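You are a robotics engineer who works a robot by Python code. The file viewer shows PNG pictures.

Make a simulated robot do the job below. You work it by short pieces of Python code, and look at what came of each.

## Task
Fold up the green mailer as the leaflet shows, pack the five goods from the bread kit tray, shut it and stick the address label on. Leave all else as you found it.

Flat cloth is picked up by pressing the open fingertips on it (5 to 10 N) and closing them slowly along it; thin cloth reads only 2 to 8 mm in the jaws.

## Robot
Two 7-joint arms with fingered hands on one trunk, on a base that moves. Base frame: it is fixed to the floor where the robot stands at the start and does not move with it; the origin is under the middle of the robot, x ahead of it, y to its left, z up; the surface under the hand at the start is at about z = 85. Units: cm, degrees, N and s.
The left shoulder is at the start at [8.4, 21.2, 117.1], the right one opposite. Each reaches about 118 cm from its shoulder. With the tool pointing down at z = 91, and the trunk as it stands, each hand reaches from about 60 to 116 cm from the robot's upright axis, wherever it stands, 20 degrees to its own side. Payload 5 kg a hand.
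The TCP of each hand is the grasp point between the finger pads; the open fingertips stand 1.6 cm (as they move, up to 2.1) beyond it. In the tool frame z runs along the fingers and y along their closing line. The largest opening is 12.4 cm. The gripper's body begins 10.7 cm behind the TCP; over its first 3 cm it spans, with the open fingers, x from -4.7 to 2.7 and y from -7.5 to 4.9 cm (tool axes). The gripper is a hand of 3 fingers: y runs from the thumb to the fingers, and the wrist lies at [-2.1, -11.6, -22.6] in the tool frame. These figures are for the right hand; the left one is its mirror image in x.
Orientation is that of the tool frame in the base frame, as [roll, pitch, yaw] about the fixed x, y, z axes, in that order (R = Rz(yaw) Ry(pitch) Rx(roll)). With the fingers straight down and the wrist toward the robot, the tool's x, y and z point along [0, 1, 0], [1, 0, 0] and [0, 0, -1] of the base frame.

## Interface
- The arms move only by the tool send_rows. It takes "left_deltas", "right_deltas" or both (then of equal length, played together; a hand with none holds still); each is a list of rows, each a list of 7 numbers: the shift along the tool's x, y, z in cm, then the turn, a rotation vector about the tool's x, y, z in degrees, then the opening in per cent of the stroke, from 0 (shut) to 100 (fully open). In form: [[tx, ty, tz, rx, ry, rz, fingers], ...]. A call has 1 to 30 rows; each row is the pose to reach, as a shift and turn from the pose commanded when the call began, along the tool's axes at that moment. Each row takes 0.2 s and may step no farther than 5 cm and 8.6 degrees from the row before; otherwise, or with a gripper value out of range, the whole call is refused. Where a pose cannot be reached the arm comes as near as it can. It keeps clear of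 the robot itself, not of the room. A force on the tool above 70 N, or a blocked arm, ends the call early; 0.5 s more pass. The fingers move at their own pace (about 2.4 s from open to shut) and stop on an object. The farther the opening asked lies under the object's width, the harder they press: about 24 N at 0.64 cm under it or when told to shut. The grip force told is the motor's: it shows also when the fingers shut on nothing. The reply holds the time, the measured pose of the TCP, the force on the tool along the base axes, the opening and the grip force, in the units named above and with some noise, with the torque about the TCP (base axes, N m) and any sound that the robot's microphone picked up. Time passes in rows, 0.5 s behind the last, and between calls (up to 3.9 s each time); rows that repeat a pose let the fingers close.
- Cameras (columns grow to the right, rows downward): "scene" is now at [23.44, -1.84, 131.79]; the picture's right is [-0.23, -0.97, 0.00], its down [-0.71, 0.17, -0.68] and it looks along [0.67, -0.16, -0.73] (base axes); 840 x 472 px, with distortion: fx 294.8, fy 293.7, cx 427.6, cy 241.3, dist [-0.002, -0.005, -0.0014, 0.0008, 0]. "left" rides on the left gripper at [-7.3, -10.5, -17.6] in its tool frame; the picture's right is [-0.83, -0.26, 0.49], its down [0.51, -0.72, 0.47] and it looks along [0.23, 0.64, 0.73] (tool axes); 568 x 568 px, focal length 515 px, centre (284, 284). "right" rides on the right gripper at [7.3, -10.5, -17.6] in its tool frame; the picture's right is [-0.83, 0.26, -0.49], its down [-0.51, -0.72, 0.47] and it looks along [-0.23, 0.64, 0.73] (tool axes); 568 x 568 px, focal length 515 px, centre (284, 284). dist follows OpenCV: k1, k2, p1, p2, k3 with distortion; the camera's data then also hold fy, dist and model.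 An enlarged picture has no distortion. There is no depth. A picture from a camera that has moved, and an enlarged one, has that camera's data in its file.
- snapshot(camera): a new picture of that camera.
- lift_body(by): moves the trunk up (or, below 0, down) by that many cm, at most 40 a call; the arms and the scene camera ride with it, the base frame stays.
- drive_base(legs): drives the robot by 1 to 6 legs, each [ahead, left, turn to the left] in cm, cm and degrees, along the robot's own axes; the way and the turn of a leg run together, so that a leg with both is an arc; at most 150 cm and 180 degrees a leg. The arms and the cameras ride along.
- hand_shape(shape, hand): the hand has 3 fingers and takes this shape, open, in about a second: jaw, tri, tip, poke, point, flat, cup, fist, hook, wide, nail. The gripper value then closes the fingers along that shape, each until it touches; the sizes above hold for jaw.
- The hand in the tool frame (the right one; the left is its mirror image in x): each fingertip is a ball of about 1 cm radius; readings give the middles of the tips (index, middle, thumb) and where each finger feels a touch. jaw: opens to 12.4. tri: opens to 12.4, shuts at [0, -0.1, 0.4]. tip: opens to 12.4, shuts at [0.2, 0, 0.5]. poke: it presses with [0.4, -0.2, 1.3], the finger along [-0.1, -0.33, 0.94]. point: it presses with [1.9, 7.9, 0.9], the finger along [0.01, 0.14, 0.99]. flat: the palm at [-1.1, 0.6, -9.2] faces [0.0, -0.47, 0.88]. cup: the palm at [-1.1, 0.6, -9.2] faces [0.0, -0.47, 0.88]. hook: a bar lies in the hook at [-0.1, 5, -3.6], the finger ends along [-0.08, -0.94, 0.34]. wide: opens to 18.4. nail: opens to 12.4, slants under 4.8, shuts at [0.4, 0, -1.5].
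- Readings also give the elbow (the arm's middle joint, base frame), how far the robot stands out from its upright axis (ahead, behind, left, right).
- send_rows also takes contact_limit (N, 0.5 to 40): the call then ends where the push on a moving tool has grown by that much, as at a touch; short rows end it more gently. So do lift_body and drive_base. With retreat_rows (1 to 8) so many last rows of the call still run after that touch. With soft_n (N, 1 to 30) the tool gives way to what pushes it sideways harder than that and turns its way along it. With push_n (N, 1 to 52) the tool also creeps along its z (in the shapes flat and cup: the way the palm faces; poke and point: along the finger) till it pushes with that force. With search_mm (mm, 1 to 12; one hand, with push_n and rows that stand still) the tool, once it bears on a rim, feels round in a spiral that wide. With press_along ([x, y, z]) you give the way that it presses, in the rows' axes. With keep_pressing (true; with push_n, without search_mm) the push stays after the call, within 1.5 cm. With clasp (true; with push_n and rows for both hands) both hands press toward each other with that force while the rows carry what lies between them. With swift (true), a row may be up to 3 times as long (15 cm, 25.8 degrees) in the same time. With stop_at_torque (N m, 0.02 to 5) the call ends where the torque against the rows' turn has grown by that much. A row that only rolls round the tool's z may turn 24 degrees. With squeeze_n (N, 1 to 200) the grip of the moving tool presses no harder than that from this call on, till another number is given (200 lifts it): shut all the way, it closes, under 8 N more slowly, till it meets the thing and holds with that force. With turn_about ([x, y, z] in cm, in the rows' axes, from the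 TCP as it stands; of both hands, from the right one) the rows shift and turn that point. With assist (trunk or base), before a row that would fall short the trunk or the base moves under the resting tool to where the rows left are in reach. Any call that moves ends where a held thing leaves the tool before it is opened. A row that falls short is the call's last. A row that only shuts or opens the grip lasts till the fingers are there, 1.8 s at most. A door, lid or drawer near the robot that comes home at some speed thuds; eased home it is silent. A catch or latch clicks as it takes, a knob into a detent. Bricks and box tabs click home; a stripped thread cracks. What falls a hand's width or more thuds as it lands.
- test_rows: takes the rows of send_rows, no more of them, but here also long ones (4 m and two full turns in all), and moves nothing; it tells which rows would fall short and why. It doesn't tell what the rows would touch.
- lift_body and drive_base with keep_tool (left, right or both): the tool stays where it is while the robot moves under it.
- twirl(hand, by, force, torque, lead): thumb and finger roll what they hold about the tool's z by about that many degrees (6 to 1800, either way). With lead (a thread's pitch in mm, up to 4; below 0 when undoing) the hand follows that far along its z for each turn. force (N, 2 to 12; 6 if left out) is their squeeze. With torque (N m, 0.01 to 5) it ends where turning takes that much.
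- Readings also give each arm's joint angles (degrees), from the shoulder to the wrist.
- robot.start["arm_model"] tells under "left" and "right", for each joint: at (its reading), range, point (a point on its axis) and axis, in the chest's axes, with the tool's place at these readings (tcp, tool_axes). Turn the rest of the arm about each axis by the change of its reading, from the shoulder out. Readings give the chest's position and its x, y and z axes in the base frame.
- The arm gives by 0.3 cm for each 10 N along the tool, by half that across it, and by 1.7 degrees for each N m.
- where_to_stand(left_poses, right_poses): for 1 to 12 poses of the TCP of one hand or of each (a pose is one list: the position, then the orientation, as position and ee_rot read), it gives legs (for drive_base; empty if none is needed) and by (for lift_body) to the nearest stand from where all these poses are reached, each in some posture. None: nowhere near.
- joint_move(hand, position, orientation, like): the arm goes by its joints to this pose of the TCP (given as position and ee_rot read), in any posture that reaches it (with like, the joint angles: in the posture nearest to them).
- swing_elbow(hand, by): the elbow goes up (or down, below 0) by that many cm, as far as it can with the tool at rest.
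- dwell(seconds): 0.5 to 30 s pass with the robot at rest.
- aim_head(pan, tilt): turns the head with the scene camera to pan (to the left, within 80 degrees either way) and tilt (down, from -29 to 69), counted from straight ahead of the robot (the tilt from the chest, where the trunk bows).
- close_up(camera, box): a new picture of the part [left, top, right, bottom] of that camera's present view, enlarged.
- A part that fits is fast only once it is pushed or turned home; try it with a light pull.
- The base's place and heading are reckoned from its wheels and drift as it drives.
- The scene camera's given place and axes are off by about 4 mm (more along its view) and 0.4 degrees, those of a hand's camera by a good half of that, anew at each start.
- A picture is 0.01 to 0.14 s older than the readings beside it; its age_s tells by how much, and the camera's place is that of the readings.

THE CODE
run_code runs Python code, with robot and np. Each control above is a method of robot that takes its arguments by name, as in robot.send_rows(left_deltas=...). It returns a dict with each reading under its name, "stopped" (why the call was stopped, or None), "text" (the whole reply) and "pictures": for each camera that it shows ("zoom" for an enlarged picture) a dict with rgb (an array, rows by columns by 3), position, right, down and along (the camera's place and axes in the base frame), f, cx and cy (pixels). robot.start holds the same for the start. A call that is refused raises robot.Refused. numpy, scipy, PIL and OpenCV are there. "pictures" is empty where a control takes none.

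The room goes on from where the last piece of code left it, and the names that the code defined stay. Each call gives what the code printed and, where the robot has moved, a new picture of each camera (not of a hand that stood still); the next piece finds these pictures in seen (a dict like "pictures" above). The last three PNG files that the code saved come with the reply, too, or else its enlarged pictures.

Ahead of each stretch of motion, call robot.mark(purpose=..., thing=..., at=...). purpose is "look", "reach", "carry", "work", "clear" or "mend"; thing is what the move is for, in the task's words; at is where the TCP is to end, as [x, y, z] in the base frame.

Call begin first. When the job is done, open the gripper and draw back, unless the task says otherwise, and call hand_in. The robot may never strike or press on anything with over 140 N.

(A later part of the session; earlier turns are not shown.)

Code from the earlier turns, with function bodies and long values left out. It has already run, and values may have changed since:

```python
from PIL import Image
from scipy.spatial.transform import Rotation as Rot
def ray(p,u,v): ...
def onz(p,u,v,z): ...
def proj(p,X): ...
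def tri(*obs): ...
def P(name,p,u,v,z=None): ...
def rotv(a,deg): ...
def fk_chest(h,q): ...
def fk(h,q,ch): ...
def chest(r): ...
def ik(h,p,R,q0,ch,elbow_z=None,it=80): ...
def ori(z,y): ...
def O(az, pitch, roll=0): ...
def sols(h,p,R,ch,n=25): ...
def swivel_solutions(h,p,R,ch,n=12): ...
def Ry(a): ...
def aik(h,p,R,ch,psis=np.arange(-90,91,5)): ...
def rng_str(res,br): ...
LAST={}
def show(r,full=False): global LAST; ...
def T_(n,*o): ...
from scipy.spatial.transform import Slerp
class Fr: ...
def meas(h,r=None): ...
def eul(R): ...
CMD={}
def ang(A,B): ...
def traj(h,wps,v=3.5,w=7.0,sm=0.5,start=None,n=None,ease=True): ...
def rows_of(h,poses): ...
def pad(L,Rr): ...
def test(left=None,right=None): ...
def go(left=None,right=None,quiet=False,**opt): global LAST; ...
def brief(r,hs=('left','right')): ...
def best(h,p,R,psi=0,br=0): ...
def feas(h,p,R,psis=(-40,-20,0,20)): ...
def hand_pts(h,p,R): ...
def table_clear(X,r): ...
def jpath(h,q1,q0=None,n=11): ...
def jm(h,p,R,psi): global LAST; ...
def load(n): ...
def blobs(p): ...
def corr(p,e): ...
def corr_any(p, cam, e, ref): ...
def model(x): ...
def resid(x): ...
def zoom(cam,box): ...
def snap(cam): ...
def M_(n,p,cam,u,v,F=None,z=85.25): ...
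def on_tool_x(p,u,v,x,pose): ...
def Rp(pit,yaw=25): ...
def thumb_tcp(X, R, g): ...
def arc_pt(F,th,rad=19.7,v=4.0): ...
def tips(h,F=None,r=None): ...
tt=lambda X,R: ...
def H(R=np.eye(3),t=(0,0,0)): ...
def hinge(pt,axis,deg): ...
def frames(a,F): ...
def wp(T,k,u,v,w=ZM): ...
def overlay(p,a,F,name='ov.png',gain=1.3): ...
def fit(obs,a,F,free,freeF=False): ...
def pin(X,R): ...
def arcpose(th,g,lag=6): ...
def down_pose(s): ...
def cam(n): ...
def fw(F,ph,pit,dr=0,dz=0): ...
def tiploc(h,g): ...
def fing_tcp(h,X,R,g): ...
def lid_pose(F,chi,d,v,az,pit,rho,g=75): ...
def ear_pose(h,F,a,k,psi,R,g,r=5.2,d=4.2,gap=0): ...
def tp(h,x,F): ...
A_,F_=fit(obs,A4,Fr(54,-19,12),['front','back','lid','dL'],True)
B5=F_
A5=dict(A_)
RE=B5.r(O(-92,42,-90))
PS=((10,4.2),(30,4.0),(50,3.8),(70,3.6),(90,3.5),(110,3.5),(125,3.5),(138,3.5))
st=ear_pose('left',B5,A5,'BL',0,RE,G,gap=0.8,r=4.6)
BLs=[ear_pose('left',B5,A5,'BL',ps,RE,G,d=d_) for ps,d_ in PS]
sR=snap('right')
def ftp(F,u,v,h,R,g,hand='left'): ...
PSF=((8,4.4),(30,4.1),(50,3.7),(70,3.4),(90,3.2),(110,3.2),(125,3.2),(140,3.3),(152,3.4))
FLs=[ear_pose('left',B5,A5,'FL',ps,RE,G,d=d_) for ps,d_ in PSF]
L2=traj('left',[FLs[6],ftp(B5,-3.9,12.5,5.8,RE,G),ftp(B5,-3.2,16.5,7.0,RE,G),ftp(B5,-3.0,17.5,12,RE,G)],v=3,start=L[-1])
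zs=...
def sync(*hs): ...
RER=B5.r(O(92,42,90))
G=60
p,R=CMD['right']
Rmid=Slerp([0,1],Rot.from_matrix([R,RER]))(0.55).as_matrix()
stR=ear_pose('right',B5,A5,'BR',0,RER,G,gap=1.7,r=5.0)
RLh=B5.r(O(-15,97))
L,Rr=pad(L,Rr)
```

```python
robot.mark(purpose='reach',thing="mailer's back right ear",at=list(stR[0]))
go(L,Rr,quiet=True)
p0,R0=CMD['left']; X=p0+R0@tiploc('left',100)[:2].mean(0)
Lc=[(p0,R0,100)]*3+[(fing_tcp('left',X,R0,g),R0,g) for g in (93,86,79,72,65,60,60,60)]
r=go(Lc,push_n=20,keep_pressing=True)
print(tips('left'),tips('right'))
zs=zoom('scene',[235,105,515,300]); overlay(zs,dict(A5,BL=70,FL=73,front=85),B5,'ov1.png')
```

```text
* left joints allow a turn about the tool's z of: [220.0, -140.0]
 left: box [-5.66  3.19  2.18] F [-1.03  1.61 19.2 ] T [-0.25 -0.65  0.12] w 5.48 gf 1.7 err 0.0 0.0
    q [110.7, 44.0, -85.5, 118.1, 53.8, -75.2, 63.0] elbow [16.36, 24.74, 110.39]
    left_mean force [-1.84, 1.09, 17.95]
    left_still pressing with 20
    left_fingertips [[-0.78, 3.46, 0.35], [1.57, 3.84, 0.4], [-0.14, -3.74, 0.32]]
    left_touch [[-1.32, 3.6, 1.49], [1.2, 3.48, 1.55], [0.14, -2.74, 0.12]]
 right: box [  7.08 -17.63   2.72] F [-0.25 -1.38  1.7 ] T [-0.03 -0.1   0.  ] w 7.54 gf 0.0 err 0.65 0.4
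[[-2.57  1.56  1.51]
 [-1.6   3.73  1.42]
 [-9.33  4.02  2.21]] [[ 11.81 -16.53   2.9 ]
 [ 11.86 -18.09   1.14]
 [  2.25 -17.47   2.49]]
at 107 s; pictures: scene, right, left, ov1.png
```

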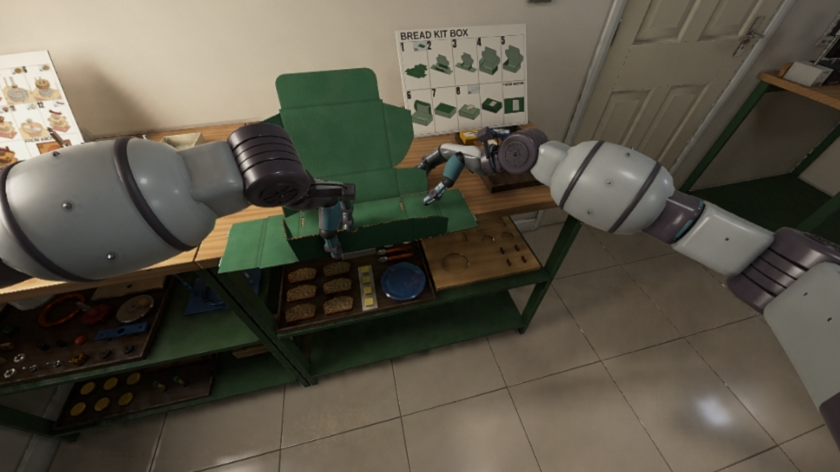

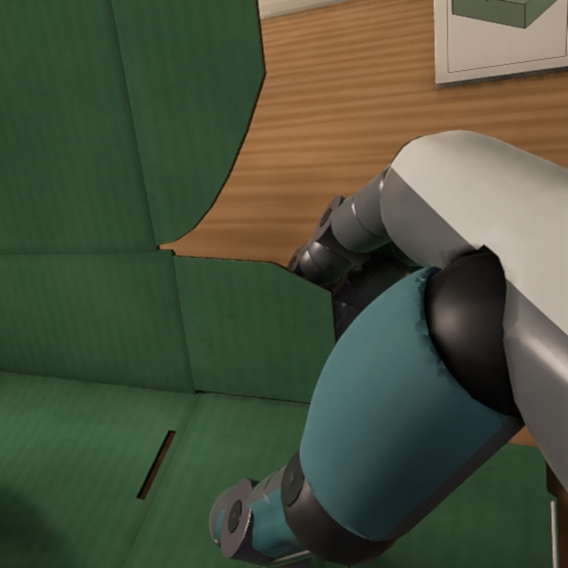

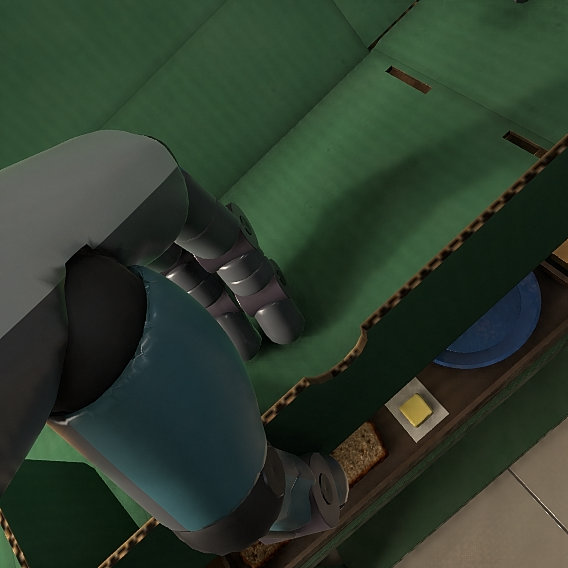

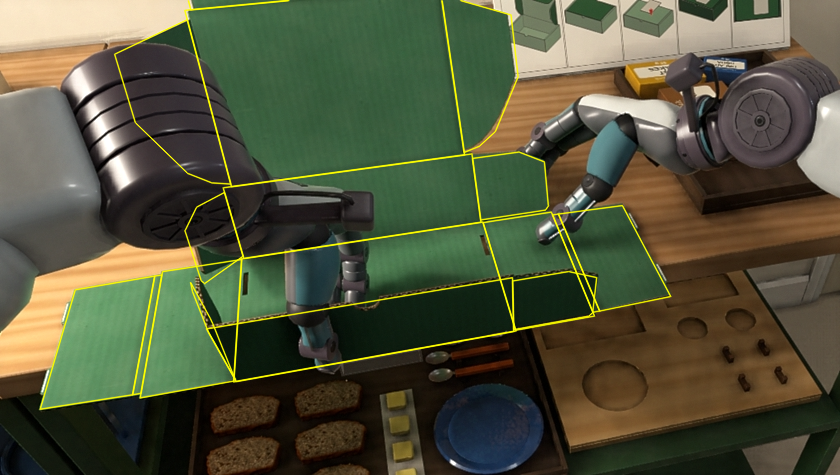

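```python
A5.update(BL=70,FL=73,front=87)
sync('right')
PS=((8,4.4),(30,4.1),(50,3.8),(70,3.6),(90,3.5),(110,3.5),(125,3.5),(138,3.6),(147,3.7))
BRs=[ear_pose('right',B5,A5,'BR',ps,RER,G,d=d_) for ps,d_ in PS]
f=lambda u,v,h:ftp(B5,u,v,h,RER,G,'right')
Rr=traj('right',BRs,v=1.7); Rr+=[Rr[-1]]*3
R2=traj('right',[BRs[5],f(3.4,-13,5.3),f(2.0,-17,5.0),f(-1,-21.8,4.8),f(-10,-22,4.6),f(-12.2,-19.5,4.5),f(-11.6,-17.2,4.5)],v=3.2,start=Rr[-1])
for x in BRs[-3:]: print(tp('right',x,B5))
if test(right=Rr) and test(right=R2):
    robot.mark(purpose='work',thing="mailer's back right ear",at=list(Rr[-1][0]))
    go(right=Rr)
    robot.mark(purpose='reach',thing="mailer's front right ear",at=list(R2[-1][0]))
    go(right=R2)
    zs=zoom('scene',[235,105,515,300]); overlay(zs,dict(A5,BR=73),B5,'ov1.png')
```

```text
[[4.7, -9.7, 5.4], [4.8, -11.3, 3.7], [-4.7, -10.7, 4.9]]
[[5.3, -8.5, 5.5], [5.3, -10.1, 3.7], [-4.2, -9.5, 5.0]]
[[5.8, -7.7, 5.6], [5.9, -9.2, 3.8], [-3.6, -8.7, 5.1]]
TEST 15 rows: every row is in reach
right fingertips at the last pose, as now bent (base frame): [[61.4, -25.1, 90.2], [61.7, -26.6, 88.5], [52.3, -27.7, 89.7]]
TEST 12 rows: every row is in reach
right fingertips at the last pose, as now bent (base frame): [[45.9, -37.5, 89.1], [46.2, -39.0, 87.4], [36.7, -40.1, 88.7]]
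  * right joints allow a turn about the tool's z of: [130.0, -20.0]
 left: box [-5.69  3.21  2.18] F [-2.55  1.67 21.1 ] T [-0.32 -0.66  0.05] w 5.74 gf 0.1 err 0.03 0.0
 right: box [ 1.54 -8.71  4.85] F [-0.08  1.23  0.8 ] T [ 0.04 -0.04 -0.04] w 7.54 gf 0.0 err 0.6 0.2
    q [82.8, 50.6, -57.1, 109.9, 63.4, -41.3, 66.9] elbow [25.11, -83.43, 98.16]
    right_mean force [-0.25, -0.39, 0.25]
    right_fingertips [[0.76, 4.77, 0.54], [-1.6, 4.76, 0.57], [0.05, -4.82, 0.43]]
    right_touch [[1.29, 5.15, 1.62], None, None]
  * right joints allow a turn about the tool's z of: [120.0, -10.0]
 left: box [-5.7   3.21  2.18] F [-2.8   2.53 20.2 ] T [-0.28 -0.71  0.09] w 5.74 gf 0.2 err 0.04 0.1
 right: box [-15.95 -18.09   3.72] F [-0.24  0.35 -0.2 ] T [-0.01 -0.01  0.01] w 7.49 gf 0.0 err 0.6 0.4
    q [68.7, 76.0, -54.1, 131.7, 61.0, -28.6, 73.1] elbow [10.51, -96.24, 106.59]
    right_fingertips [[0.88, 4.73, 0.5], [-1.6, 4.76, 0.57], [0.05, -4.82, 0.43]]
at 114 s; pictures: scene, right, ov1.png
```

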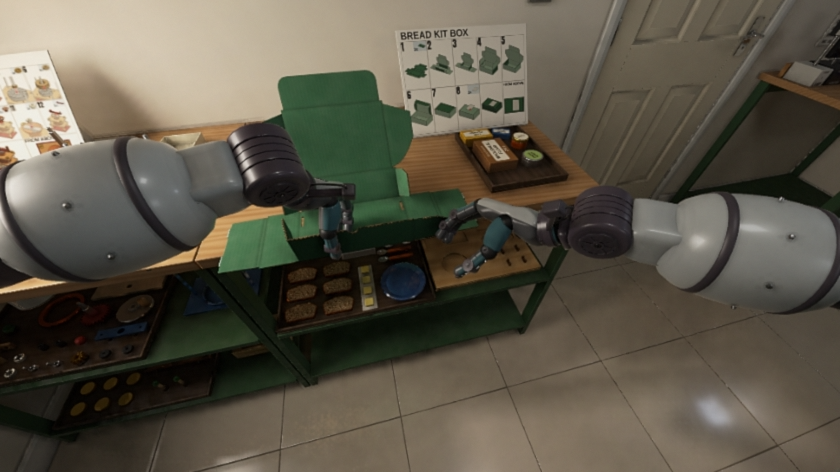

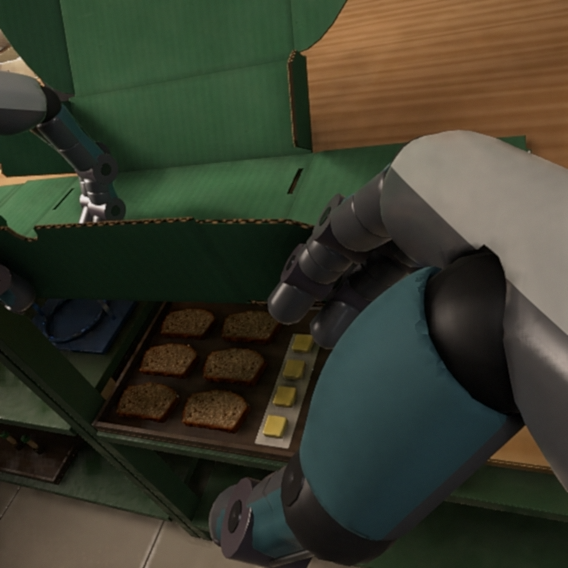

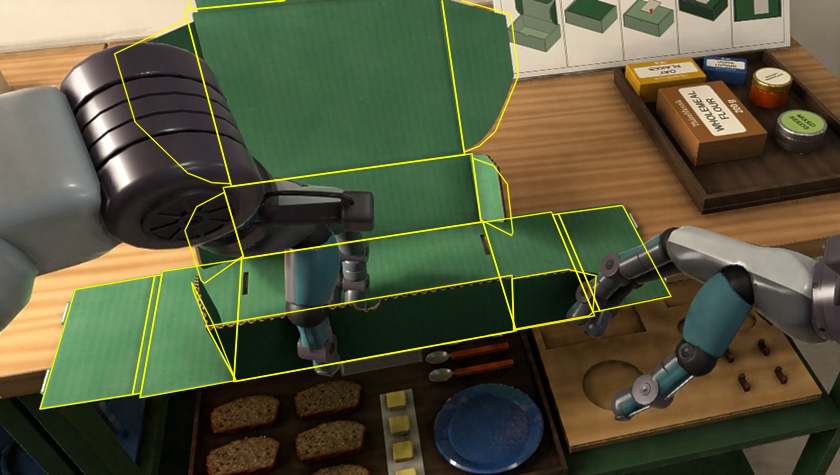

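```python
A5.update(BR=72,back=64,lid=-3)
sync('right')
PSF=((8,4.6),(30,4.6),(50,4.6),(70,4.6),(90,4.6),(110,4.6),(125,4.6),(138,4.6),(146,4.6))
FRs=[ear_pose('right',B5,A5,'FR',ps,RER,G,d=d_) for ps,d_ in PSF]
Rr=traj('right',FRs,v=1.7); Rr+=[Rr[-1]]*3
Ru=B5.r(O(85,18,70)); Rv=B5.r(O(88,30,80))
R2=traj('right',[FRs[5],f(-2.0,-13.5,5.3),f(-2.6,-18,5.2),ftp(B5,-9.5,-23,4.2,Rv,85,'right'),ftp(B5,-11.5,-24.6,0.5,Ru,100,'right'),ftp(B5,-10.2,-24.9,-2.4,Ru,100,'right'),ftp(B5,-5.8,-24.9,-2.4,Ru,100,'right')+(2.2,)],v=3.0,start=Rr[-1])
for x in FRs[-3:]+R2: print(tp('right',x,B5))
if test(right=Rr) and test(right=R2):
    robot.mark(purpose='work',thing="mailer's front right ear",at=list(Rr[-1][0]))
    go(right=Rr)
    robot.mark(purpose='reach',thing="mailer's right side wall",at=list(R2[-1][0]))
    go(right=R2); print(tips('right'))
    zs=zoom('scene',[235,105,515,300]); overlay(zs,dict(A5,FR=73),B5,'ov1.png')
```

```text
[[-3.4, -9.8, 5.1], [-3.4, -11.4, 3.3], [-12.9, -10.8, 4.6]]
[[-4.0, -8.7, 5.2], [-3.9, -10.3, 3.4], [-13.4, -9.7, 4.6]]
[[-4.4, -8.1, 5.2], [-4.4, -9.7, 3.4], [-13.9, -9.1, 4.7]]
[[-4.3, -8.3, 5.2], [-4.3, -9.9, 3.4], [-13.8, -9.3, 4.7]]
[[-3.6, -9.9, 5.2], [-3.6, -11.5, 3.4], [-13.1, -10.9, 4.6]]
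[[-2.5, -12.6, 5.2], [-2.5, -14.2, 3.4], [-12.0, -13.6, 4.7]]
[[-2.3, -15.3, 5.2], [-2.2, -16.9, 3.5], [-11.8, -16.3, 4.7]]
[[-3.1, -17.9, 5.1], [-3.0, -19.5, 3.3], [-12.8, -18.9, 4.5]]
[[-4.8, -19.6, 4.8], [-4.6, -21.0, 2.9], [-15.2, -20.7, 3.8]]
[[-6.9, -21.1, 4.5], [-6.6, -22.4, 2.6], [-18.1, -22.2, 2.9]]
[[-8.8, -22.5, 4.1], [-8.4, -23.7, 2.1], [-20.8, -23.6, 1.8]]
[[-10.1, -23.5, 3.0], [-9.6, -24.5, 0.9], [-22.8, -24.6, -0.4]]
[[-10.9, -24.2, 1.3], [-10.3, -25.0, -0.8], [-24.0, -25.1, -3.3]]
[[-10.8, -24.7, -0.8], [-10.0, -25.5, -2.9], [-24.1, -25.5, -6.1]]
[[-9.3, -24.9, -2.2], [-8.6, -25.6, -4.4], [-22.7, -25.6, -7.6]]
[[-7.2, -24.9, -2.4], [-6.5, -25.6, -4.5], [-20.6, -25.6, -7.8]]
[[-6.0, -24.9, -2.4], [-5.2, -25.6, -4.5], [-19.3, -25.6, -7.8]]
[[-5.8, -24.9, -2.4], [-5.0, -25.6, -4.5], [-19.2, -25.6, -7.8]]
TEST 15 rows: every row is in reach
right fingertips at the last pose, as now bent (base frame): [[51.0, -27.4, 90.4], [51.4, -29.1, 88.5], [41.9, -30.1, 89.8]]
TEST 15 rows: every row is in reach
right fingertips at the last pose, as now bent (base frame): [[50.3, -44.7, 82.0], [51.2, -45.3, 79.7], [41.8, -46.8, 78.1]]
STOPPED: stopped in row 8 (left hand): the held thing left the tool; the commanded pose is now the measured one
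  * right joints allow a turn about the tool's z of: [130.0, -10.0]
  * stopped in row 8 (left hand): the held thing left the tool; the commanded pose is now the measured one
 left: box [-5.93  3.33  2.19] F [-8.39  3.63 23.4 ] T [-0.39 -0.75  0.02] w 6.74 gf 0.2 err 0.3 0.1
 right: box [ -9.55 -16.74   5.18] F [-0.05 -0.3   0.7 ] T [ 0.04 -0.05  0.  ] w 7.7 gf 0.0 err 0.0 0.0
    q [73.5, 68.0, -53.2, 124.2, 66.4, -33.9, 67.6] elbow [15.08, -93.31, 103.19]
    right_fingertips [[0.87, 4.82, 0.53], [-1.6, 4.76, 0.57], [0.05, -4.82, 0.43]]
    right_touch [[1.33, 5.25, 1.65], None, None]
Traceback (most recent call last):
  File "code60", line 14, in <module>
    go(right=R2); print(tips('right'))
    ~~^^^^^^^^^^
  File "code16", line 67, in go
    r=robot.send_rows(**kw,**opt); LAST=r
Refused: row 1 steps farther than a row can; nothing moved
at 116 s; pictures: scene, right, left
```

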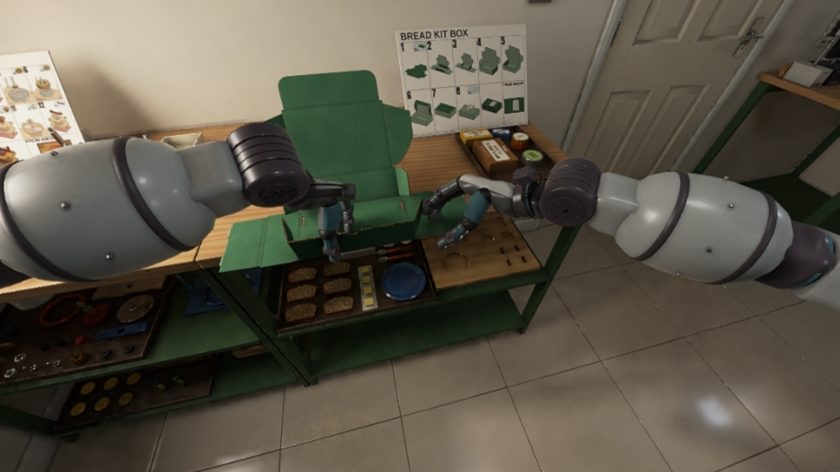

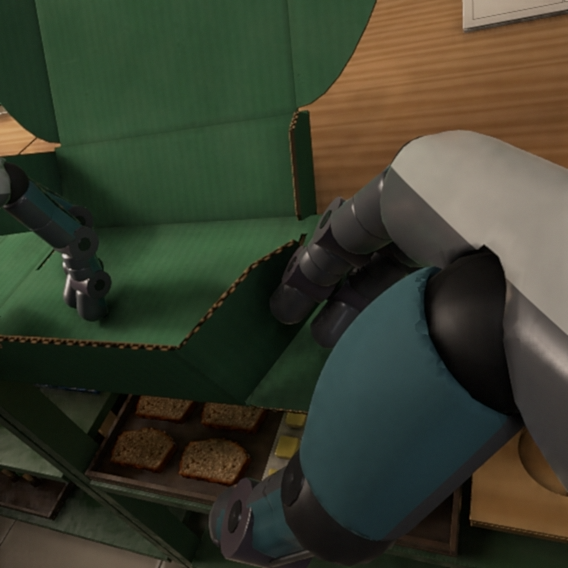

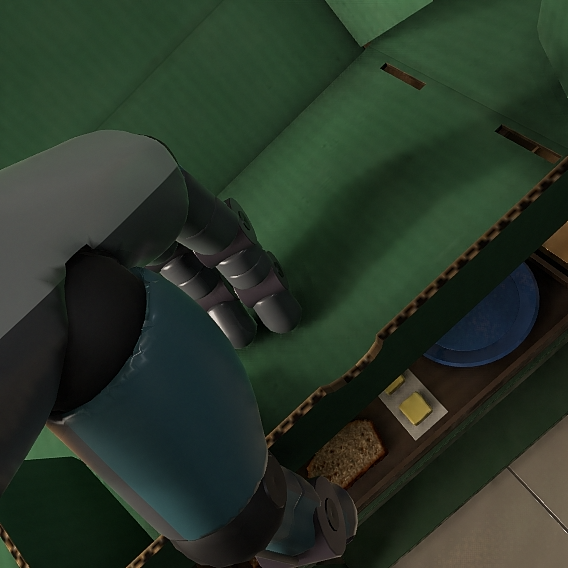

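```python
print(LAST['text']); print(tips('left'),tips('right'))
_go=go
class Halt(Exception): pass
def go(left=None,right=None,ok_stop=False,**k):
    r=_go(left,right,**k)
    if r['stopped'] and not ok_stop and 'contact_limit' not in k: raise Halt(r['stopped'])
    return r
cL=cam('left'); cR=cam('right'); zs=zoom('scene',[235,105,515,300])
a=dict(A5,front=79,FR=58); overlay(zs,a,B5,'ov1.png'); overlay(cR,a,B5,'ov2.png'); overlay(cL,a,B5,'ov3.png')
```

```text
clock: 115.4
left_position: [47.67, -16.46, 87.19]
left_ee_rot: [-174.7, 0.2, 85.1]
left_wrist_force: [-8.9, 2.1, 23.4]
left_still pressing with: 20
left_torque: [-0.25, -0.81, 0.02]
left_width: 6.74
left_gripper_force: 0.2
left_shape: jaw
left_fingertips: [[-0.8, 3.85, 0.41], [1.6, 4.52, 0.49], [-0.08, -4.85, 0.3]]
left_touch: [[-1.3, 3.98, 1.48], [1.13, 4.32, 1.47], -]
left_joint angles: [110.8, 44.1, -85.5, 118.2, 54.0, -75.3, 62.9]
left_elbow: [16.56, 24.22, 110.4]
right_position: [47.64, -36.85, 90.18]
right_ee_rot: [179.6, -48.3, 102.1]
right_wrist_force: [0.0, -0.3, 0.7]
right_torque: [0.05, -0.04, 0.0]
right_width: 7.7
right_gripper_force: 0.0
right_shape: jaw
right_fingertips: [[0.87, 4.82, 0.53], [-1.6, 4.76, 0.57], [0.05, -4.82, 0.43]]
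right_touch: [[1.33, 5.25, 1.65], -, -]
right_joint angles: [73.5, 68.0, -53.2, 124.2, 66.4, -33.9, 67.6]
right_elbow: [15.08, -93.31, 103.19]
right joints allow a turn about the tool's z of: [130.0, -10.0]
trunk travel left (down, up): [-36.5, 19.9]
robot x, y, heading: [-18.82, -33.87, 9.4]
stands out: [78.0, 28.3, 59.7, 73.5]
chest position: [-12.85, -32.64, 118.14]
chest axes: [[0.8404, 0.1395, -0.5237], [-0.1637, 0.9865, 0.0001], [0.5167, 0.0856, 0.8519]]
head pan, tilt: [-13.2, 46.8]
stopped in row 8 (left hand): the held thing left the tool; the commanded pose is now the measured one
[[ -2.47   1.57   1.43]
 [ -1.22   3.72   1.28]
 [-10.64   4.51   2.34]] [[ -4.76 -15.62   5.5 ]
 [ -4.76 -17.23   3.63]
 [-14.37 -16.52   4.91]]
at 116 s; pictures: ov1.png, ov2.png, ov3.png
```

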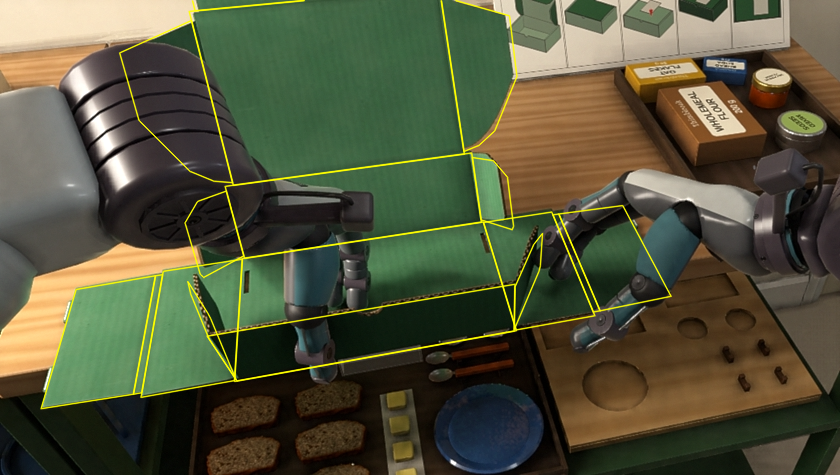

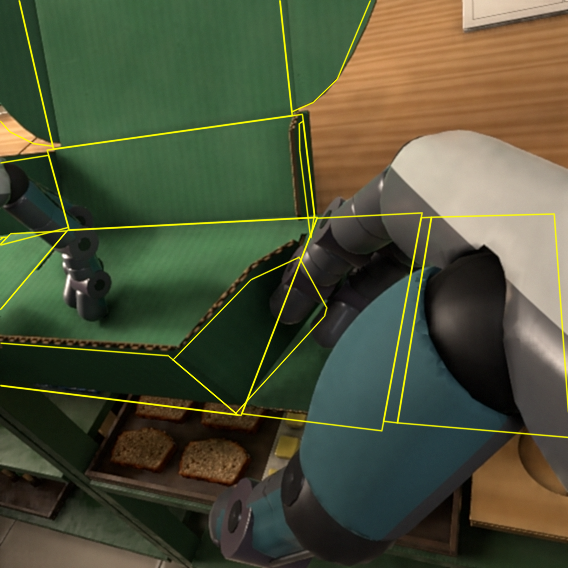

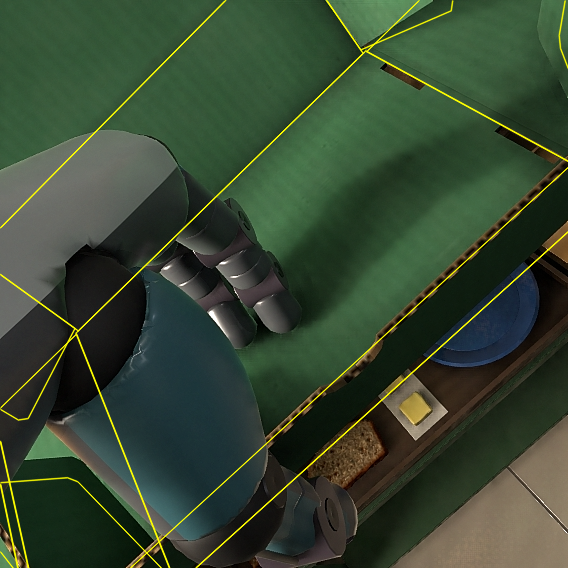

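```python
sync('right')
a=dict(A5,front=77)
FRs=[ear_pose('right',B5,a,'FR',ps,RER,G,d=4.2) for ps in (70,90,110,125,138,148)]
Rr=traj('right',FRs,v=1.7); Rr+=[Rr[-1]]*3
R2=traj('right',[FRs[2],f(-2.8,-13.5,5.4),f(-3.0,-18,5.2),ftp(B5,-9.5,-23,4.4,Rv,85,'right'),ftp(B5,-11.5,-24.6,0.5,Ru,100,'right'),ftp(B5,-10.2,-24.9,-2.4,Ru,100,'right'),ftp(B5,-5.8,-24.9,-2.4,Ru,100,'right')+(2.2,)],v=3.0,start=Rr[-1])
robot.mark(purpose='work',thing="mailer's front right ear",at=list(Rr[-1][0]))
go(right=Rr)
robot.mark(purpose='reach',thing="mailer's right side wall",at=list(R2[-1][0]))
go(right=R2); print(tips('right'),tips('left'))
zs=zoom('scene',[235,105,515,300]); overlay(zs,dict(A5,FR=73,front=77),B5,'ov1.png')
```

```text
* right joints allow a turn about the tool's z of: [110.0, -20.0]
 left: box [-5.71  3.17  2.24] F [-2.25 -1.22 20.4 ] T [-0.17 -0.91  0.02] w 7.48 gf 0.1 err 0.08 0.4
 right: box [-9.94 -8.81  5.17] F [ 0.52 -0.5  -0.1 ] T [ 0.02 -0.04 -0.05] w 7.5 gf 0.0 err 0.12 0.4
    q [74.9, 58.5, -53.7, 126.5, 54.4, -42.6, 78.3] elbow [18.97, -88.75, 98.67]
    right_mean force [0.54, -0.26, -0.2]
    right_fingertips [[0.89, 4.67, 0.53], [-1.6, 4.76, 0.57], [0.05, -4.82, 0.43]]
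    right_touch [[0.99, 3.87, 0.91], None, None]
  * right joints allow a turn about the tool's z of: [30.0, -160.0]
 left: box [-5.56  3.11  2.38] F [ 0.9  -1.79 20.4 ] T [-0.3  -0.94 -0.07] w 7.52 gf 0.0 err 0.24 0.5
 right: box [-12.32 -25.82  -5.29] F [ 0.73 -0.44 -0.2 ] T [-0.01 -0.01  0.02] w 11.87 gf 0.1 err 0.08 0.4
    q [26.0, 52.2, -12.4, 106.4, 140.4, -30.9, -30.4] elbow [-0.65, -90.31, 86.91]
    right_fingertips [[0.89, 7.12, 0.43], [-1.57, 7.01, 0.39], [0.07, -7.19, 0.18]]
[[ -5.82 -24.94  -2.34]
 [ -5.16 -25.76  -4.57]
 [-19.13 -25.82  -7.59]] [[ -1.28   1.02   1.57]
 [ -0.75   3.38   1.5 ]
 [-10.27   4.36   2.41]]
at 123 s; pictures: scene, right, left, ov1.png
```

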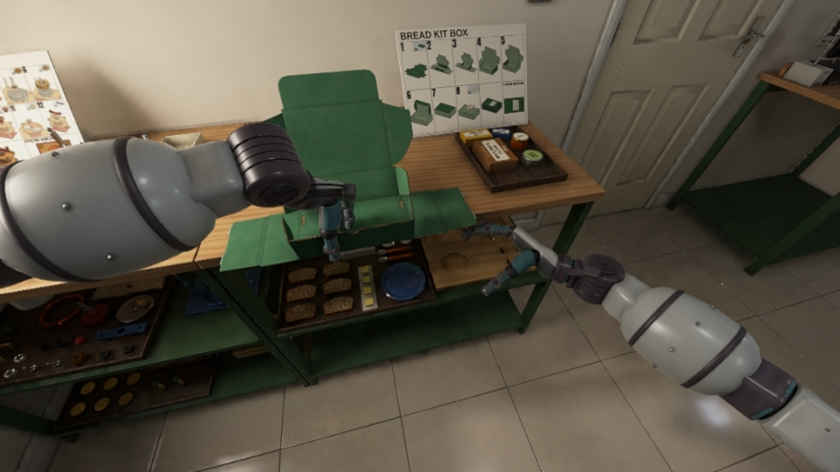

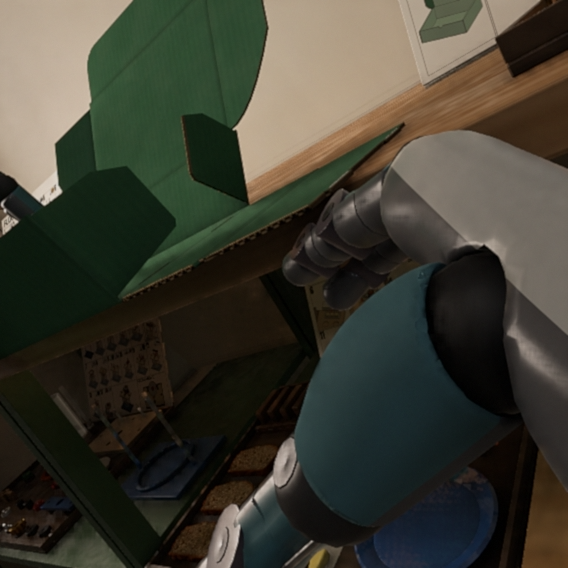

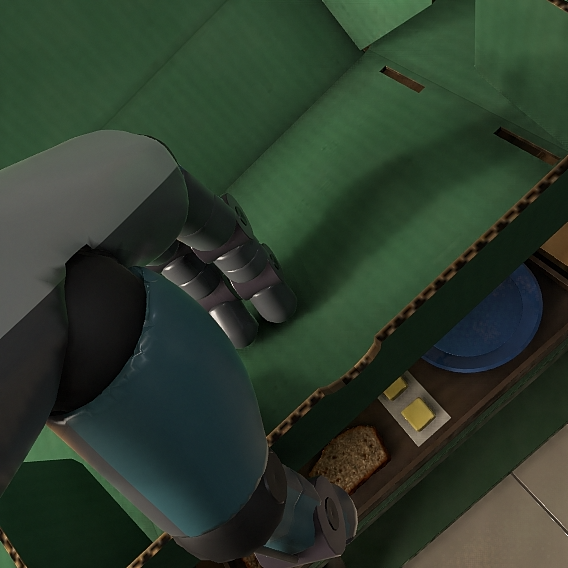

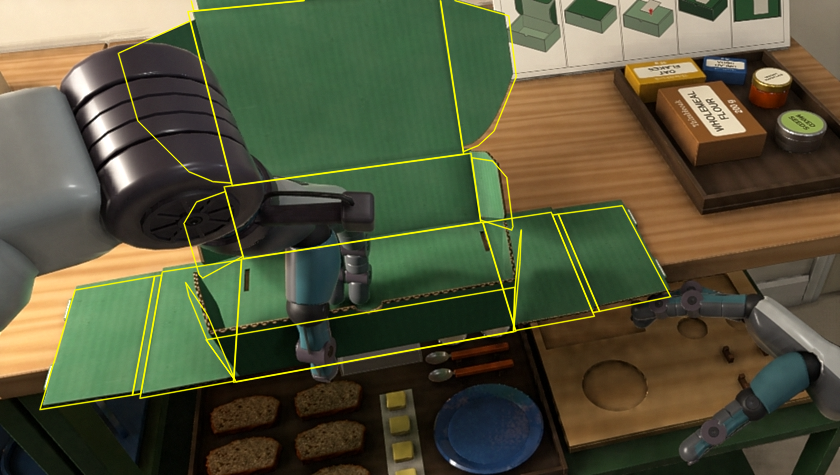

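```python
obs=[(zs,'iL',(-7.27,27.27),(43,407)),(zs,'iL',(7.27,27.27),(77,288)),(zs,'iR',(-7.27,-27.27),(671,296)),(zs,'iR',(7.27,-27.27),(623,203)),(zs,'base',(4.15,11.63),(248,281)),(zs,'base',(4.15,-11.63),(486,241))]
cL=cam('left'); cR=cam('right')
obs+=[(cL,'base',(4.15,-11.63),(402,78)),(cL,'base',(8.1,-12.05),(363,50)),(cR,'BR',(14.8,-16.75),(184,115)),(cR,'BR',(14.8,-11.95),(234,131)),(cR,'FR',(-14.8,-16.75),(128,168)),(cR,'FR',(-8.5,-19.2),(175,221)),(cR,'iR',(7.27,-27.27),(404,125))]
A_,F_=fit(obs,dict(A5,FR=80,front=81),B5,['front','back','BR','FR'],True)
B6=F_; A6=A_; BX=B6
def wall_pose(h,F,al,ph,u,R,g,rc=4.7):
    s=1 if h=='left' else -1; k='L' if s==1 else 'R'
    T=frames({'o'+k:al,'i'+k:ph},F); X=wp(T,'i'+k,0,s*(20.2+rc)); n=T['i'+k][:3,2]
    tl=tiploc(h,g)[:2]@R.T; w=np.exp(2.0*(tl@n)); w/=w.sum(); c=w@tl
    p=X-n*(1.1+(tl@n).max()-c@n)-c
    du=u-F.inv(p+tl[0])[0]
    return (p+F.R[:,0]*du,R,g)
def wall_sweep(h,F,tab):
    s=-1 if h=='left' else 1
    return [wall_pose(h,F,al,ph,u,F.r(O(s*az,pit,s*rho)),g) for al,ph,u,az,pit,rho,g in tab]
TAB1=[(3,2,-5.8,85,19,70,100),(15,8,-5.8,85,23,66,100),(30,10,-5.4,86,29,58,100),(45,11,-4,87,36,46,92),(60,12,-2.4,88,43,33,82),(75,13,-1.2,89,50,20,72),(88,18,-0.9,90,56,8,62),(91,42,-0.9,90,64,0,52),(92,68,-0.9,90,72,0,44),(92,92,-0.9,90,80,0,38)]
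W1=wall_sweep('right',B6,TAB1)
for t,x in zip(TAB1,W1): print(t[:2],tp('right',x,B6),'wrist',B6.inv(x[0]+x[1]@np.array([-2.1,-11.6,-22.6])).round(0),feas('right',x[0],x[1],(-30,0)))
sync('right'); Rr=traj('right',W1,v=2.0,w=6); print(len(Rr)); test(right=Rr)
```

```text
{'front': 85.4, 'back': 60.6, 'lid': -3.0, 'dL': 22.4, 'BL': 70.0, 'FL': 73.0, 'BR': 91.8, 'FR': 74.3} Fr(54.70,-18.90,10.60,85.00) res [0.22 0.15 0.53 0.23 0.06 0.11 0.11 0.11 0.55 0.14 1.33 1.36 0.21]
(3, 2) [[-5.8, -25.0, -0.1], [-5.0, -25.7, -2.3], [-19.2, -25.8, -5.5]] wrist [-25. -48.  -1.] -90..-10,10..35 [107 126 -36 -18] [ 107 -176  -24  -64]
(15, 8) [[-5.8, -24.7, 3.1], [-4.9, -25.6, 1.1], [-18.8, -26.3, -2.9]] wrist [-24. -48.   3.] -90..-10,10..30 [110 123 -36 -16] [110 179 -23 -62]
(30, 10) [[-5.4, -23.4, 6.4], [-4.2, -24.5, 4.6], [-17.4, -26.7, -0.8]] wrist [-22. -49.   7.] -90..-5,15..30 [110 121 -40 -20] [110 172 -25 -60]
(45, 11) [[-4.0, -21.3, 9.2], [-2.4, -22.4, 7.8], [-13.4, -26.8, 1.2]] wrist [-17. -48.  11.] -90..-5,15..30 [106 123 -45 -30] [106 167 -30 -64]
(60, 12) [[-2.4, -18.6, 11.3], [-0.4, -19.6, 10.3], [-8.6, -25.8, 3.6]] wrist [-11. -46.  15.] -90..0,25..30 [101 124 -51 -41] [101 163 -37 -68]
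(75, 13) [[-1.2, -15.4, 12.7], [1.0, -16.1, 12.1], [-4.3, -23.6, 6.0]] wrist [ -5. -43.  19.] -90..0,30..35 [ 95 124 -59 -50] [ 95 158 -44 -72]
(88, 18) [[-0.9, -12.1, 13.1], [1.5, -12.3, 12.9], [-1.4, -20.2, 7.8]] wrist [ -0. -39.  23.] -90..5,35..40 [ 91 123 -66 -57] [ 91 154 -51 -76]
(91, 42) [[-0.9, -9.4, 12.3], [1.5, -9.4, 12.3], [-0.1, -17.1, 8.7]] wrist [  2. -34.  26.] -85..10 [ 89 117 -72 -58] [ 89 146 -55 -74]
(92, 68) [[-0.9, -7.5, 10.7], [1.5, -7.5, 10.7], [-0.1, -14.7, 8.5]] wrist [  2. -29.  28.] -85..20 [ 90 109 -74 -52] [ 90 135 -55 -65]
(92, 92) [[-0.9, -6.6, 8.7], [1.5, -6.6, 8.7], [-0.1, -13.4, 7.7]] wrist [  2. -25.  29.] -80..30 [ 91 101 -77 -47] [ 91 126 -57 -57]
22
TEST 22 rows: every row is in reach
right fingertips at the last pose, as now bent (base frame): [[54.2, -21.9, 94.3], [56.6, -21.4, 94.3], [57.6, -35.6, 92.0]]
at 123 s; pictures: scene
```

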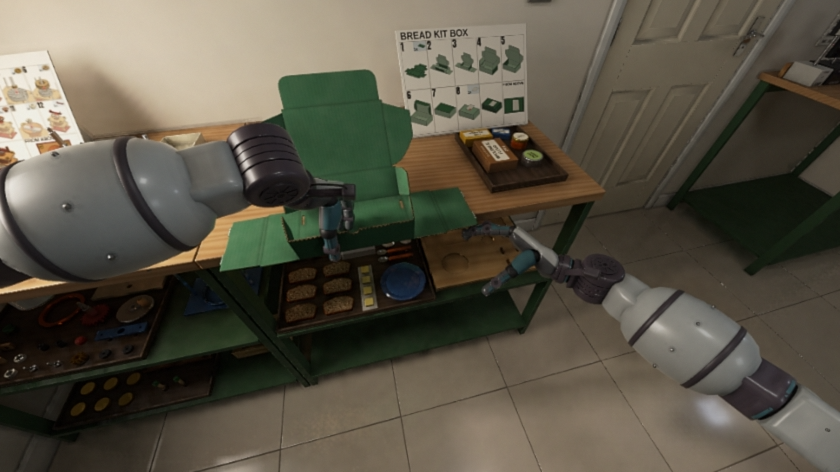

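```python
zr=zoom('right',[0,60,420,380]); overlay(zr,A6,B6,'ov1.png',2.0); overlay(cL,A6,B6,'ov2.png')
```

```text
at 123 s; pictures: ov1.png, ov2.png
```

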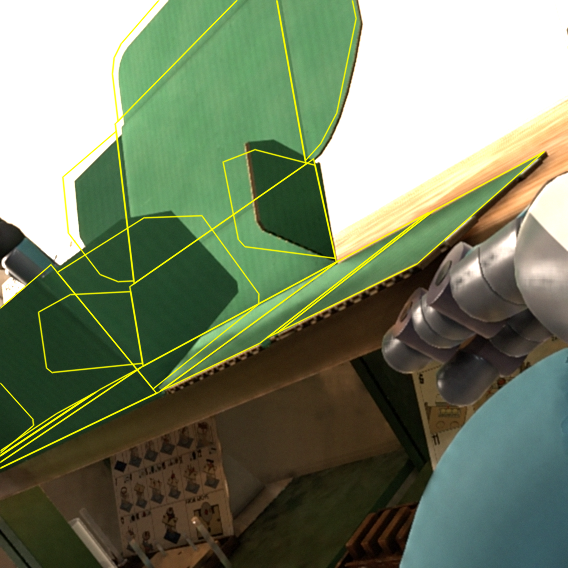

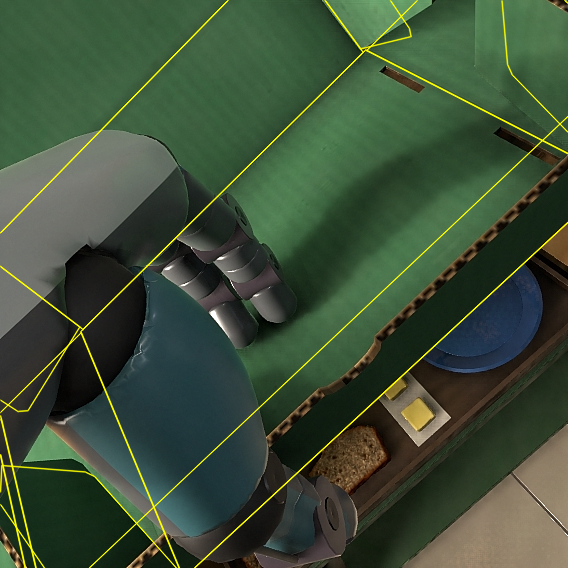

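```python
obs=obs[:8]+[(zr,'BR',(14.8,-16.75),(273,140)),(zr,'BR',(13.45,-19.3),(245,143)),(zr,'BR',(8.75,-19.3),(257,224)),(zr,'FR',(-14.8,-16.75),(131,218)),(zr,'FR',(-13.45,-19.3),(171,211)),(zr,'FR',(-8.75,-19.3),(237,285)),(zr,'iR',(7.27,-27.27),(546,153)),(cL,'front',(-15.2,1.2),(322,389)),(cL,'front',(-15.2,-1.2),(377,342))]
A_,F_=fit(obs,dict(A5,FR=80,front=81),B5,['front','back','BR','FR'],True)
B6=F_; A6=A_; BX=B6
W1=wall_sweep('right',B6,TAB1); Rr=traj('right',W1,v=2.0,w=6)
robot.mark(purpose='work',thing="mailer's right side wall",at=list(Rr[-1][0]))
go(right=Rr+[Rr[-1]])
zs=zoom('scene',[265,135,485,280]); overlay(zs,dict(A6,oR=92,iR=92,BR=92,FR=92),B6,'ov1.png')
```

```text
{'front': 78.6, 'back': 57.7, 'lid': -3.0, 'dL': 22.4, 'BL': 70.0, 'FL': 73.0, 'BR': 77.8, 'FR': 78.9} Fr(54.62,-18.85,10.41,85.00) res [0.16 0.12 0.4  0.13 0.03 0.19 0.19 0.19 0.13 0.05 0.12 0.52 0.23 0.15 0.17 0.11 0.22]
  * right joints allow a turn about the tool's z of: [200.0, -130.0]
 left: box [-6.08  3.5   2.43] F [ 0.82  2.8  21.8 ] T [-0.12 -1.04  0.09] w 7.26 gf 0.0 err 0.26 0.8
 right: box [ -0.24 -10.22   9.51] F [ 1.43 -9.92 18.  ] T [0.51 0.13 0.04] w 4.7 gf 0.1 err 0.93 0.7
    q [91.5, 36.6, -47.3, 91.6, 100.1, -79.2, -46.5] elbow [32.57, -73.57, 99.16]
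    right_fingertips [[0.83, 3.26, 0.52], [-1.47, 3.18, 0.52], [-0.04, -3.42, 0.3]]
    right_touch [[1.4, 3.53, 1.52], [-1.05, 3.02, 1.56], None]
at 129 s; pictures: scene, right, ov1.png
```

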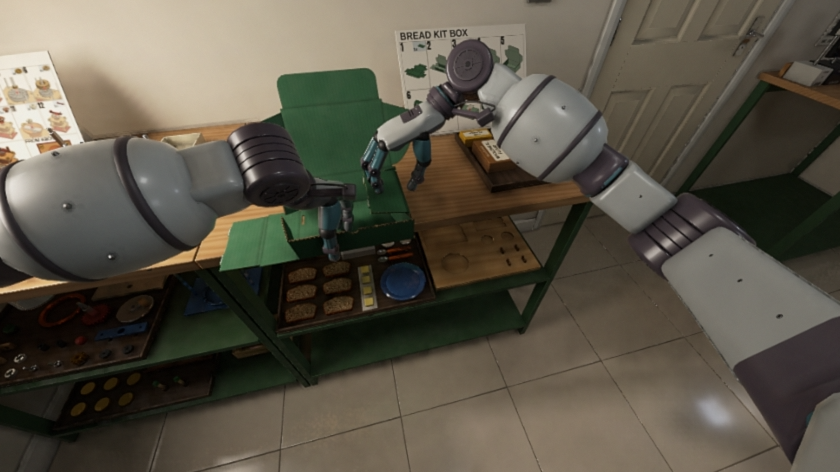

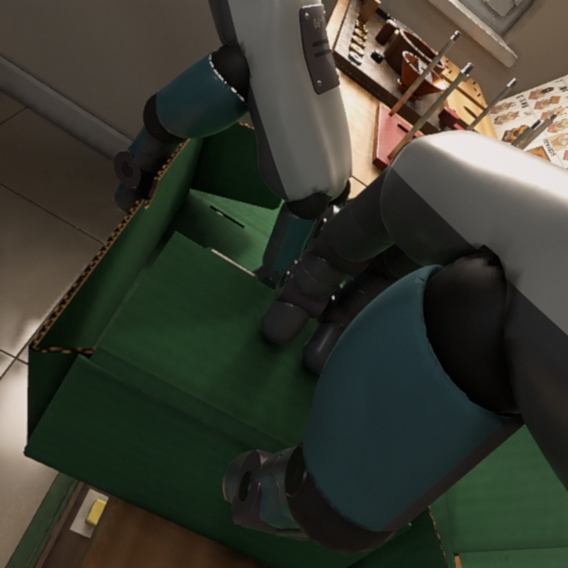

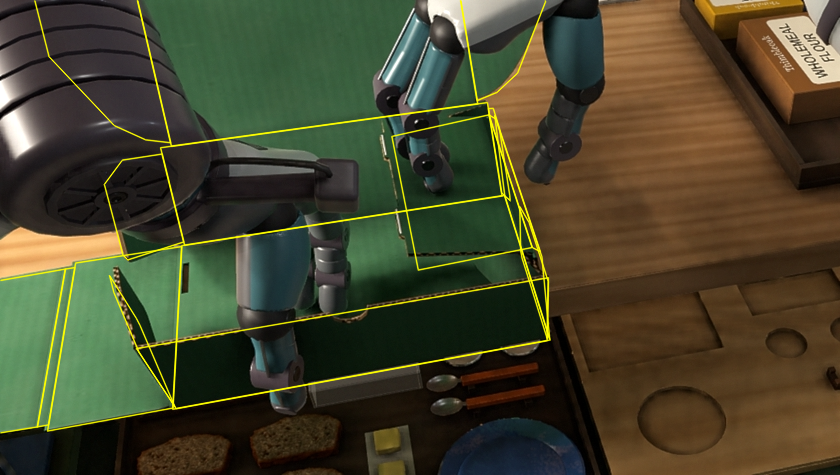

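```python
z1=zoom('scene',[330,135,450,240]); z2=zoom('left',[284,0,568,284]); sL=snap('left')
Image.fromarray(np.clip(z1['rgb']*2.0,0,255).astype(np.uint8)).save('a.png')
Image.fromarray(np.clip(z2['rgb']*1.8,0,255).astype(np.uint8)).save('b.png')
overlay(sL,dict(A6,oR=95,iR=80,BR=140,FR=100),B6,'ov2.png',1.6)
```

```text
at 129 s; pictures: a.png, b.png, ov2.png
```

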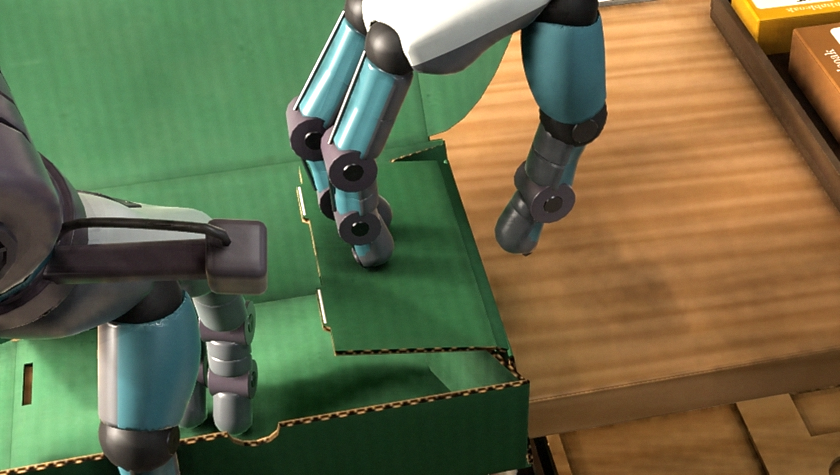

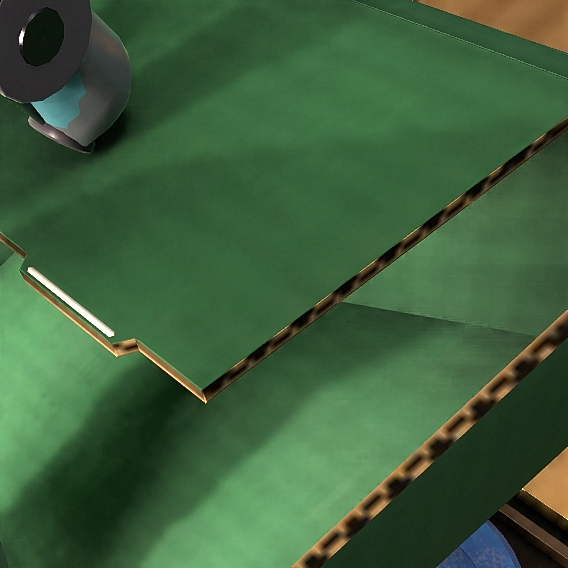

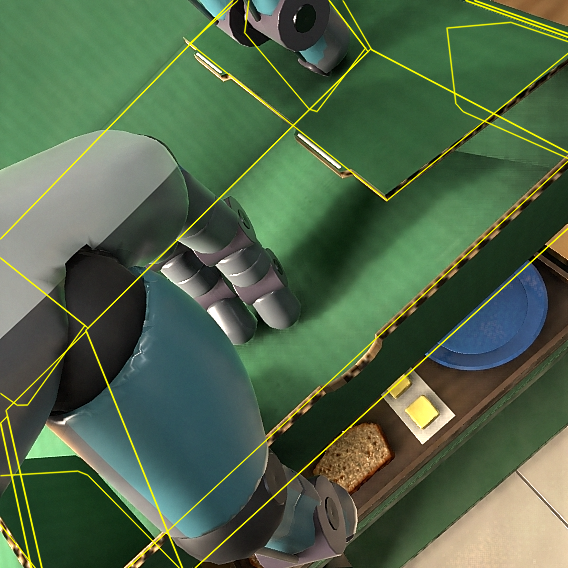

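```python
sR=snap('right')
obs=[(z1,'iR',(-7.27,-27.27),(336,353)),(z1,'iR',(7.27,-27.27),(299,168)),(z1,'iR',(-7.5,-20.2),(497,350)),(sL,'iR',(-7.27,-27.27),(387,199)),(sL,'iR',(7.27,-27.27),(184,40)),(sR,'iR',(-7.27,-27.27),(176,232)),(sR,'oR',(-8,-12.15),(26,452)),(sR,'oR',(-8,-19.55),(79,355)),
(z1,'back',(15.25,-11.95),(443,141)),(z1,'front',(-15.2,-11.95),(529,381)),(sR,'front',(-15.2,-11.95),(29,347)),(zs,'iL',(7.5,20.2),(66,270)),(zs,'base',(4.15,11.63),(185,278)),(zs,'FL',(-13.45,19.3),(117,268))]
A_,F_=fit(obs,dict(A6,oR=95,iR=80,BR=130,FR=105),B6,['front','back','oR','iR','FL'],True)
for ps in (110,):
    overlay(z1,dict(A_,BR=ps),F_,'ov1.png',1.8)
zb=zoom('scene',[255,160,355,250]); overlay(zb,A_,F_,'ov2.png',1.8)
print(tips('right',F_),tips('left',F_))
```

```text
{'front': 78.0, 'back': 55.5, 'lid': -3.0, 'dL': 22.4, 'BL': 70.0, 'FL': 77.4, 'BR': 130.0, 'FR': 105.0, 'oR': 95.6, 'iR': 78.5} Fr(54.77,-18.81,10.63,85.00) res [0.07 0.04 0.41 0.18 0.11 0.1  0.21 0.11 0.05 0.05 0.03 0.13 0.14 0.21]
[[ -1.26  -6.94   9.6 ]
 [  1.04  -7.02   9.59]
 [ -0.4  -13.54   8.58]] [[ -2.47   1.63   1.48]
 [ -1.26   3.72   1.54]
 [-10.94   4.77   2.46]]
at 129 s; pictures: ov1.png, ov2.png
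```

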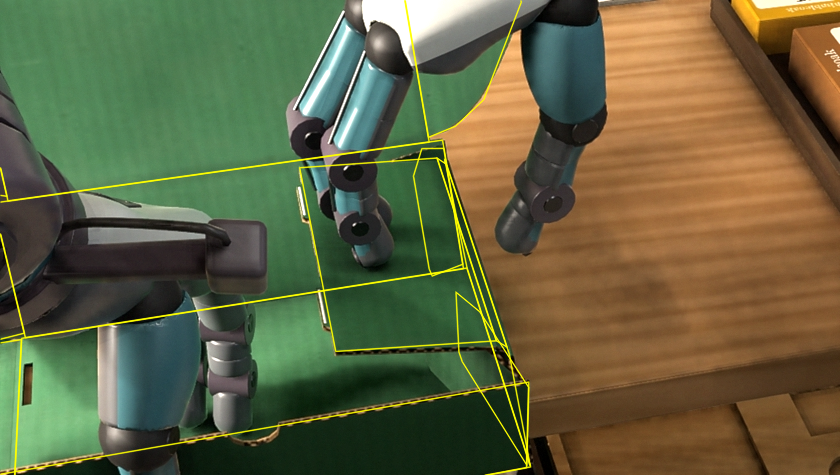

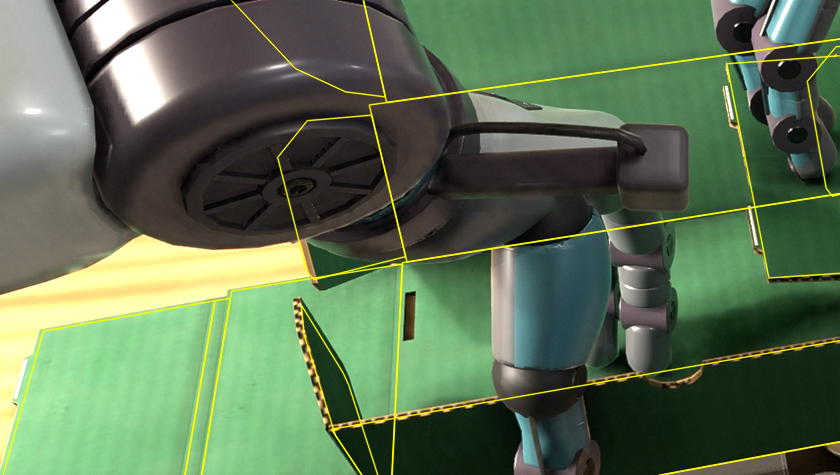

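```python
B7=F_; A7=dict(A_,FR=120); BX=B7
p,R=meas('right'); print(B7.R.T@(CMD['right'][0]-p))
tg=p+B7.R@np.array([0,-1.05,-0.05])
Rr=traj('right',[(tg,CMD['right'][1],38)],v=0.45); Rr+=[Rr[-1]]*2
robot.mark(purpose='mend',thing="mailer's right side wall",at=list(tg))
go(right=Rr)
sL=snap('left'); z1=zoom('scene',[330,135,450,240])
overlay(sL,dict(A7,oR=89,iR=85,FR=92),B7,'ov2.png',1.6); overlay(z1,dict(A7,oR=89,iR=85,FR=92),B7,'ov1.png',1.8)
```

```text
[ 0.16  0.18 -0.9 ]
  * right joints allow a turn about the tool's z of: [200.0, -130.0]
 left: box [-6.16  3.26  2.19] F [ 0.73 -0.44 21.  ] T [-0.32 -1.01 -0.09] w 7.5 gf 0.1 err 0.24 0.9
 right: box [ -0.46 -10.95   9.49] F [0.02 0.1  5.  ] T [ 0.15 -0.01 -0.02] w 4.81 gf 0.1 err 0.35 0.3
    q [91.5, 37.4, -47.0, 92.0, 100.3, -79.9, -46.5] elbow [32.24, -73.73, 98.97]
    right_mean force [-0.1, 0.44, 4.59]
    right_fingertips [[0.79, 3.45, 0.52], [-1.47, 3.18, 0.52], [-0.04, -3.42, 0.3]]
    right_touch [[1.46, 3.66, 1.52], None, None]
at 131 s; pictures: scene, right, ov2.png, ov1.png
```

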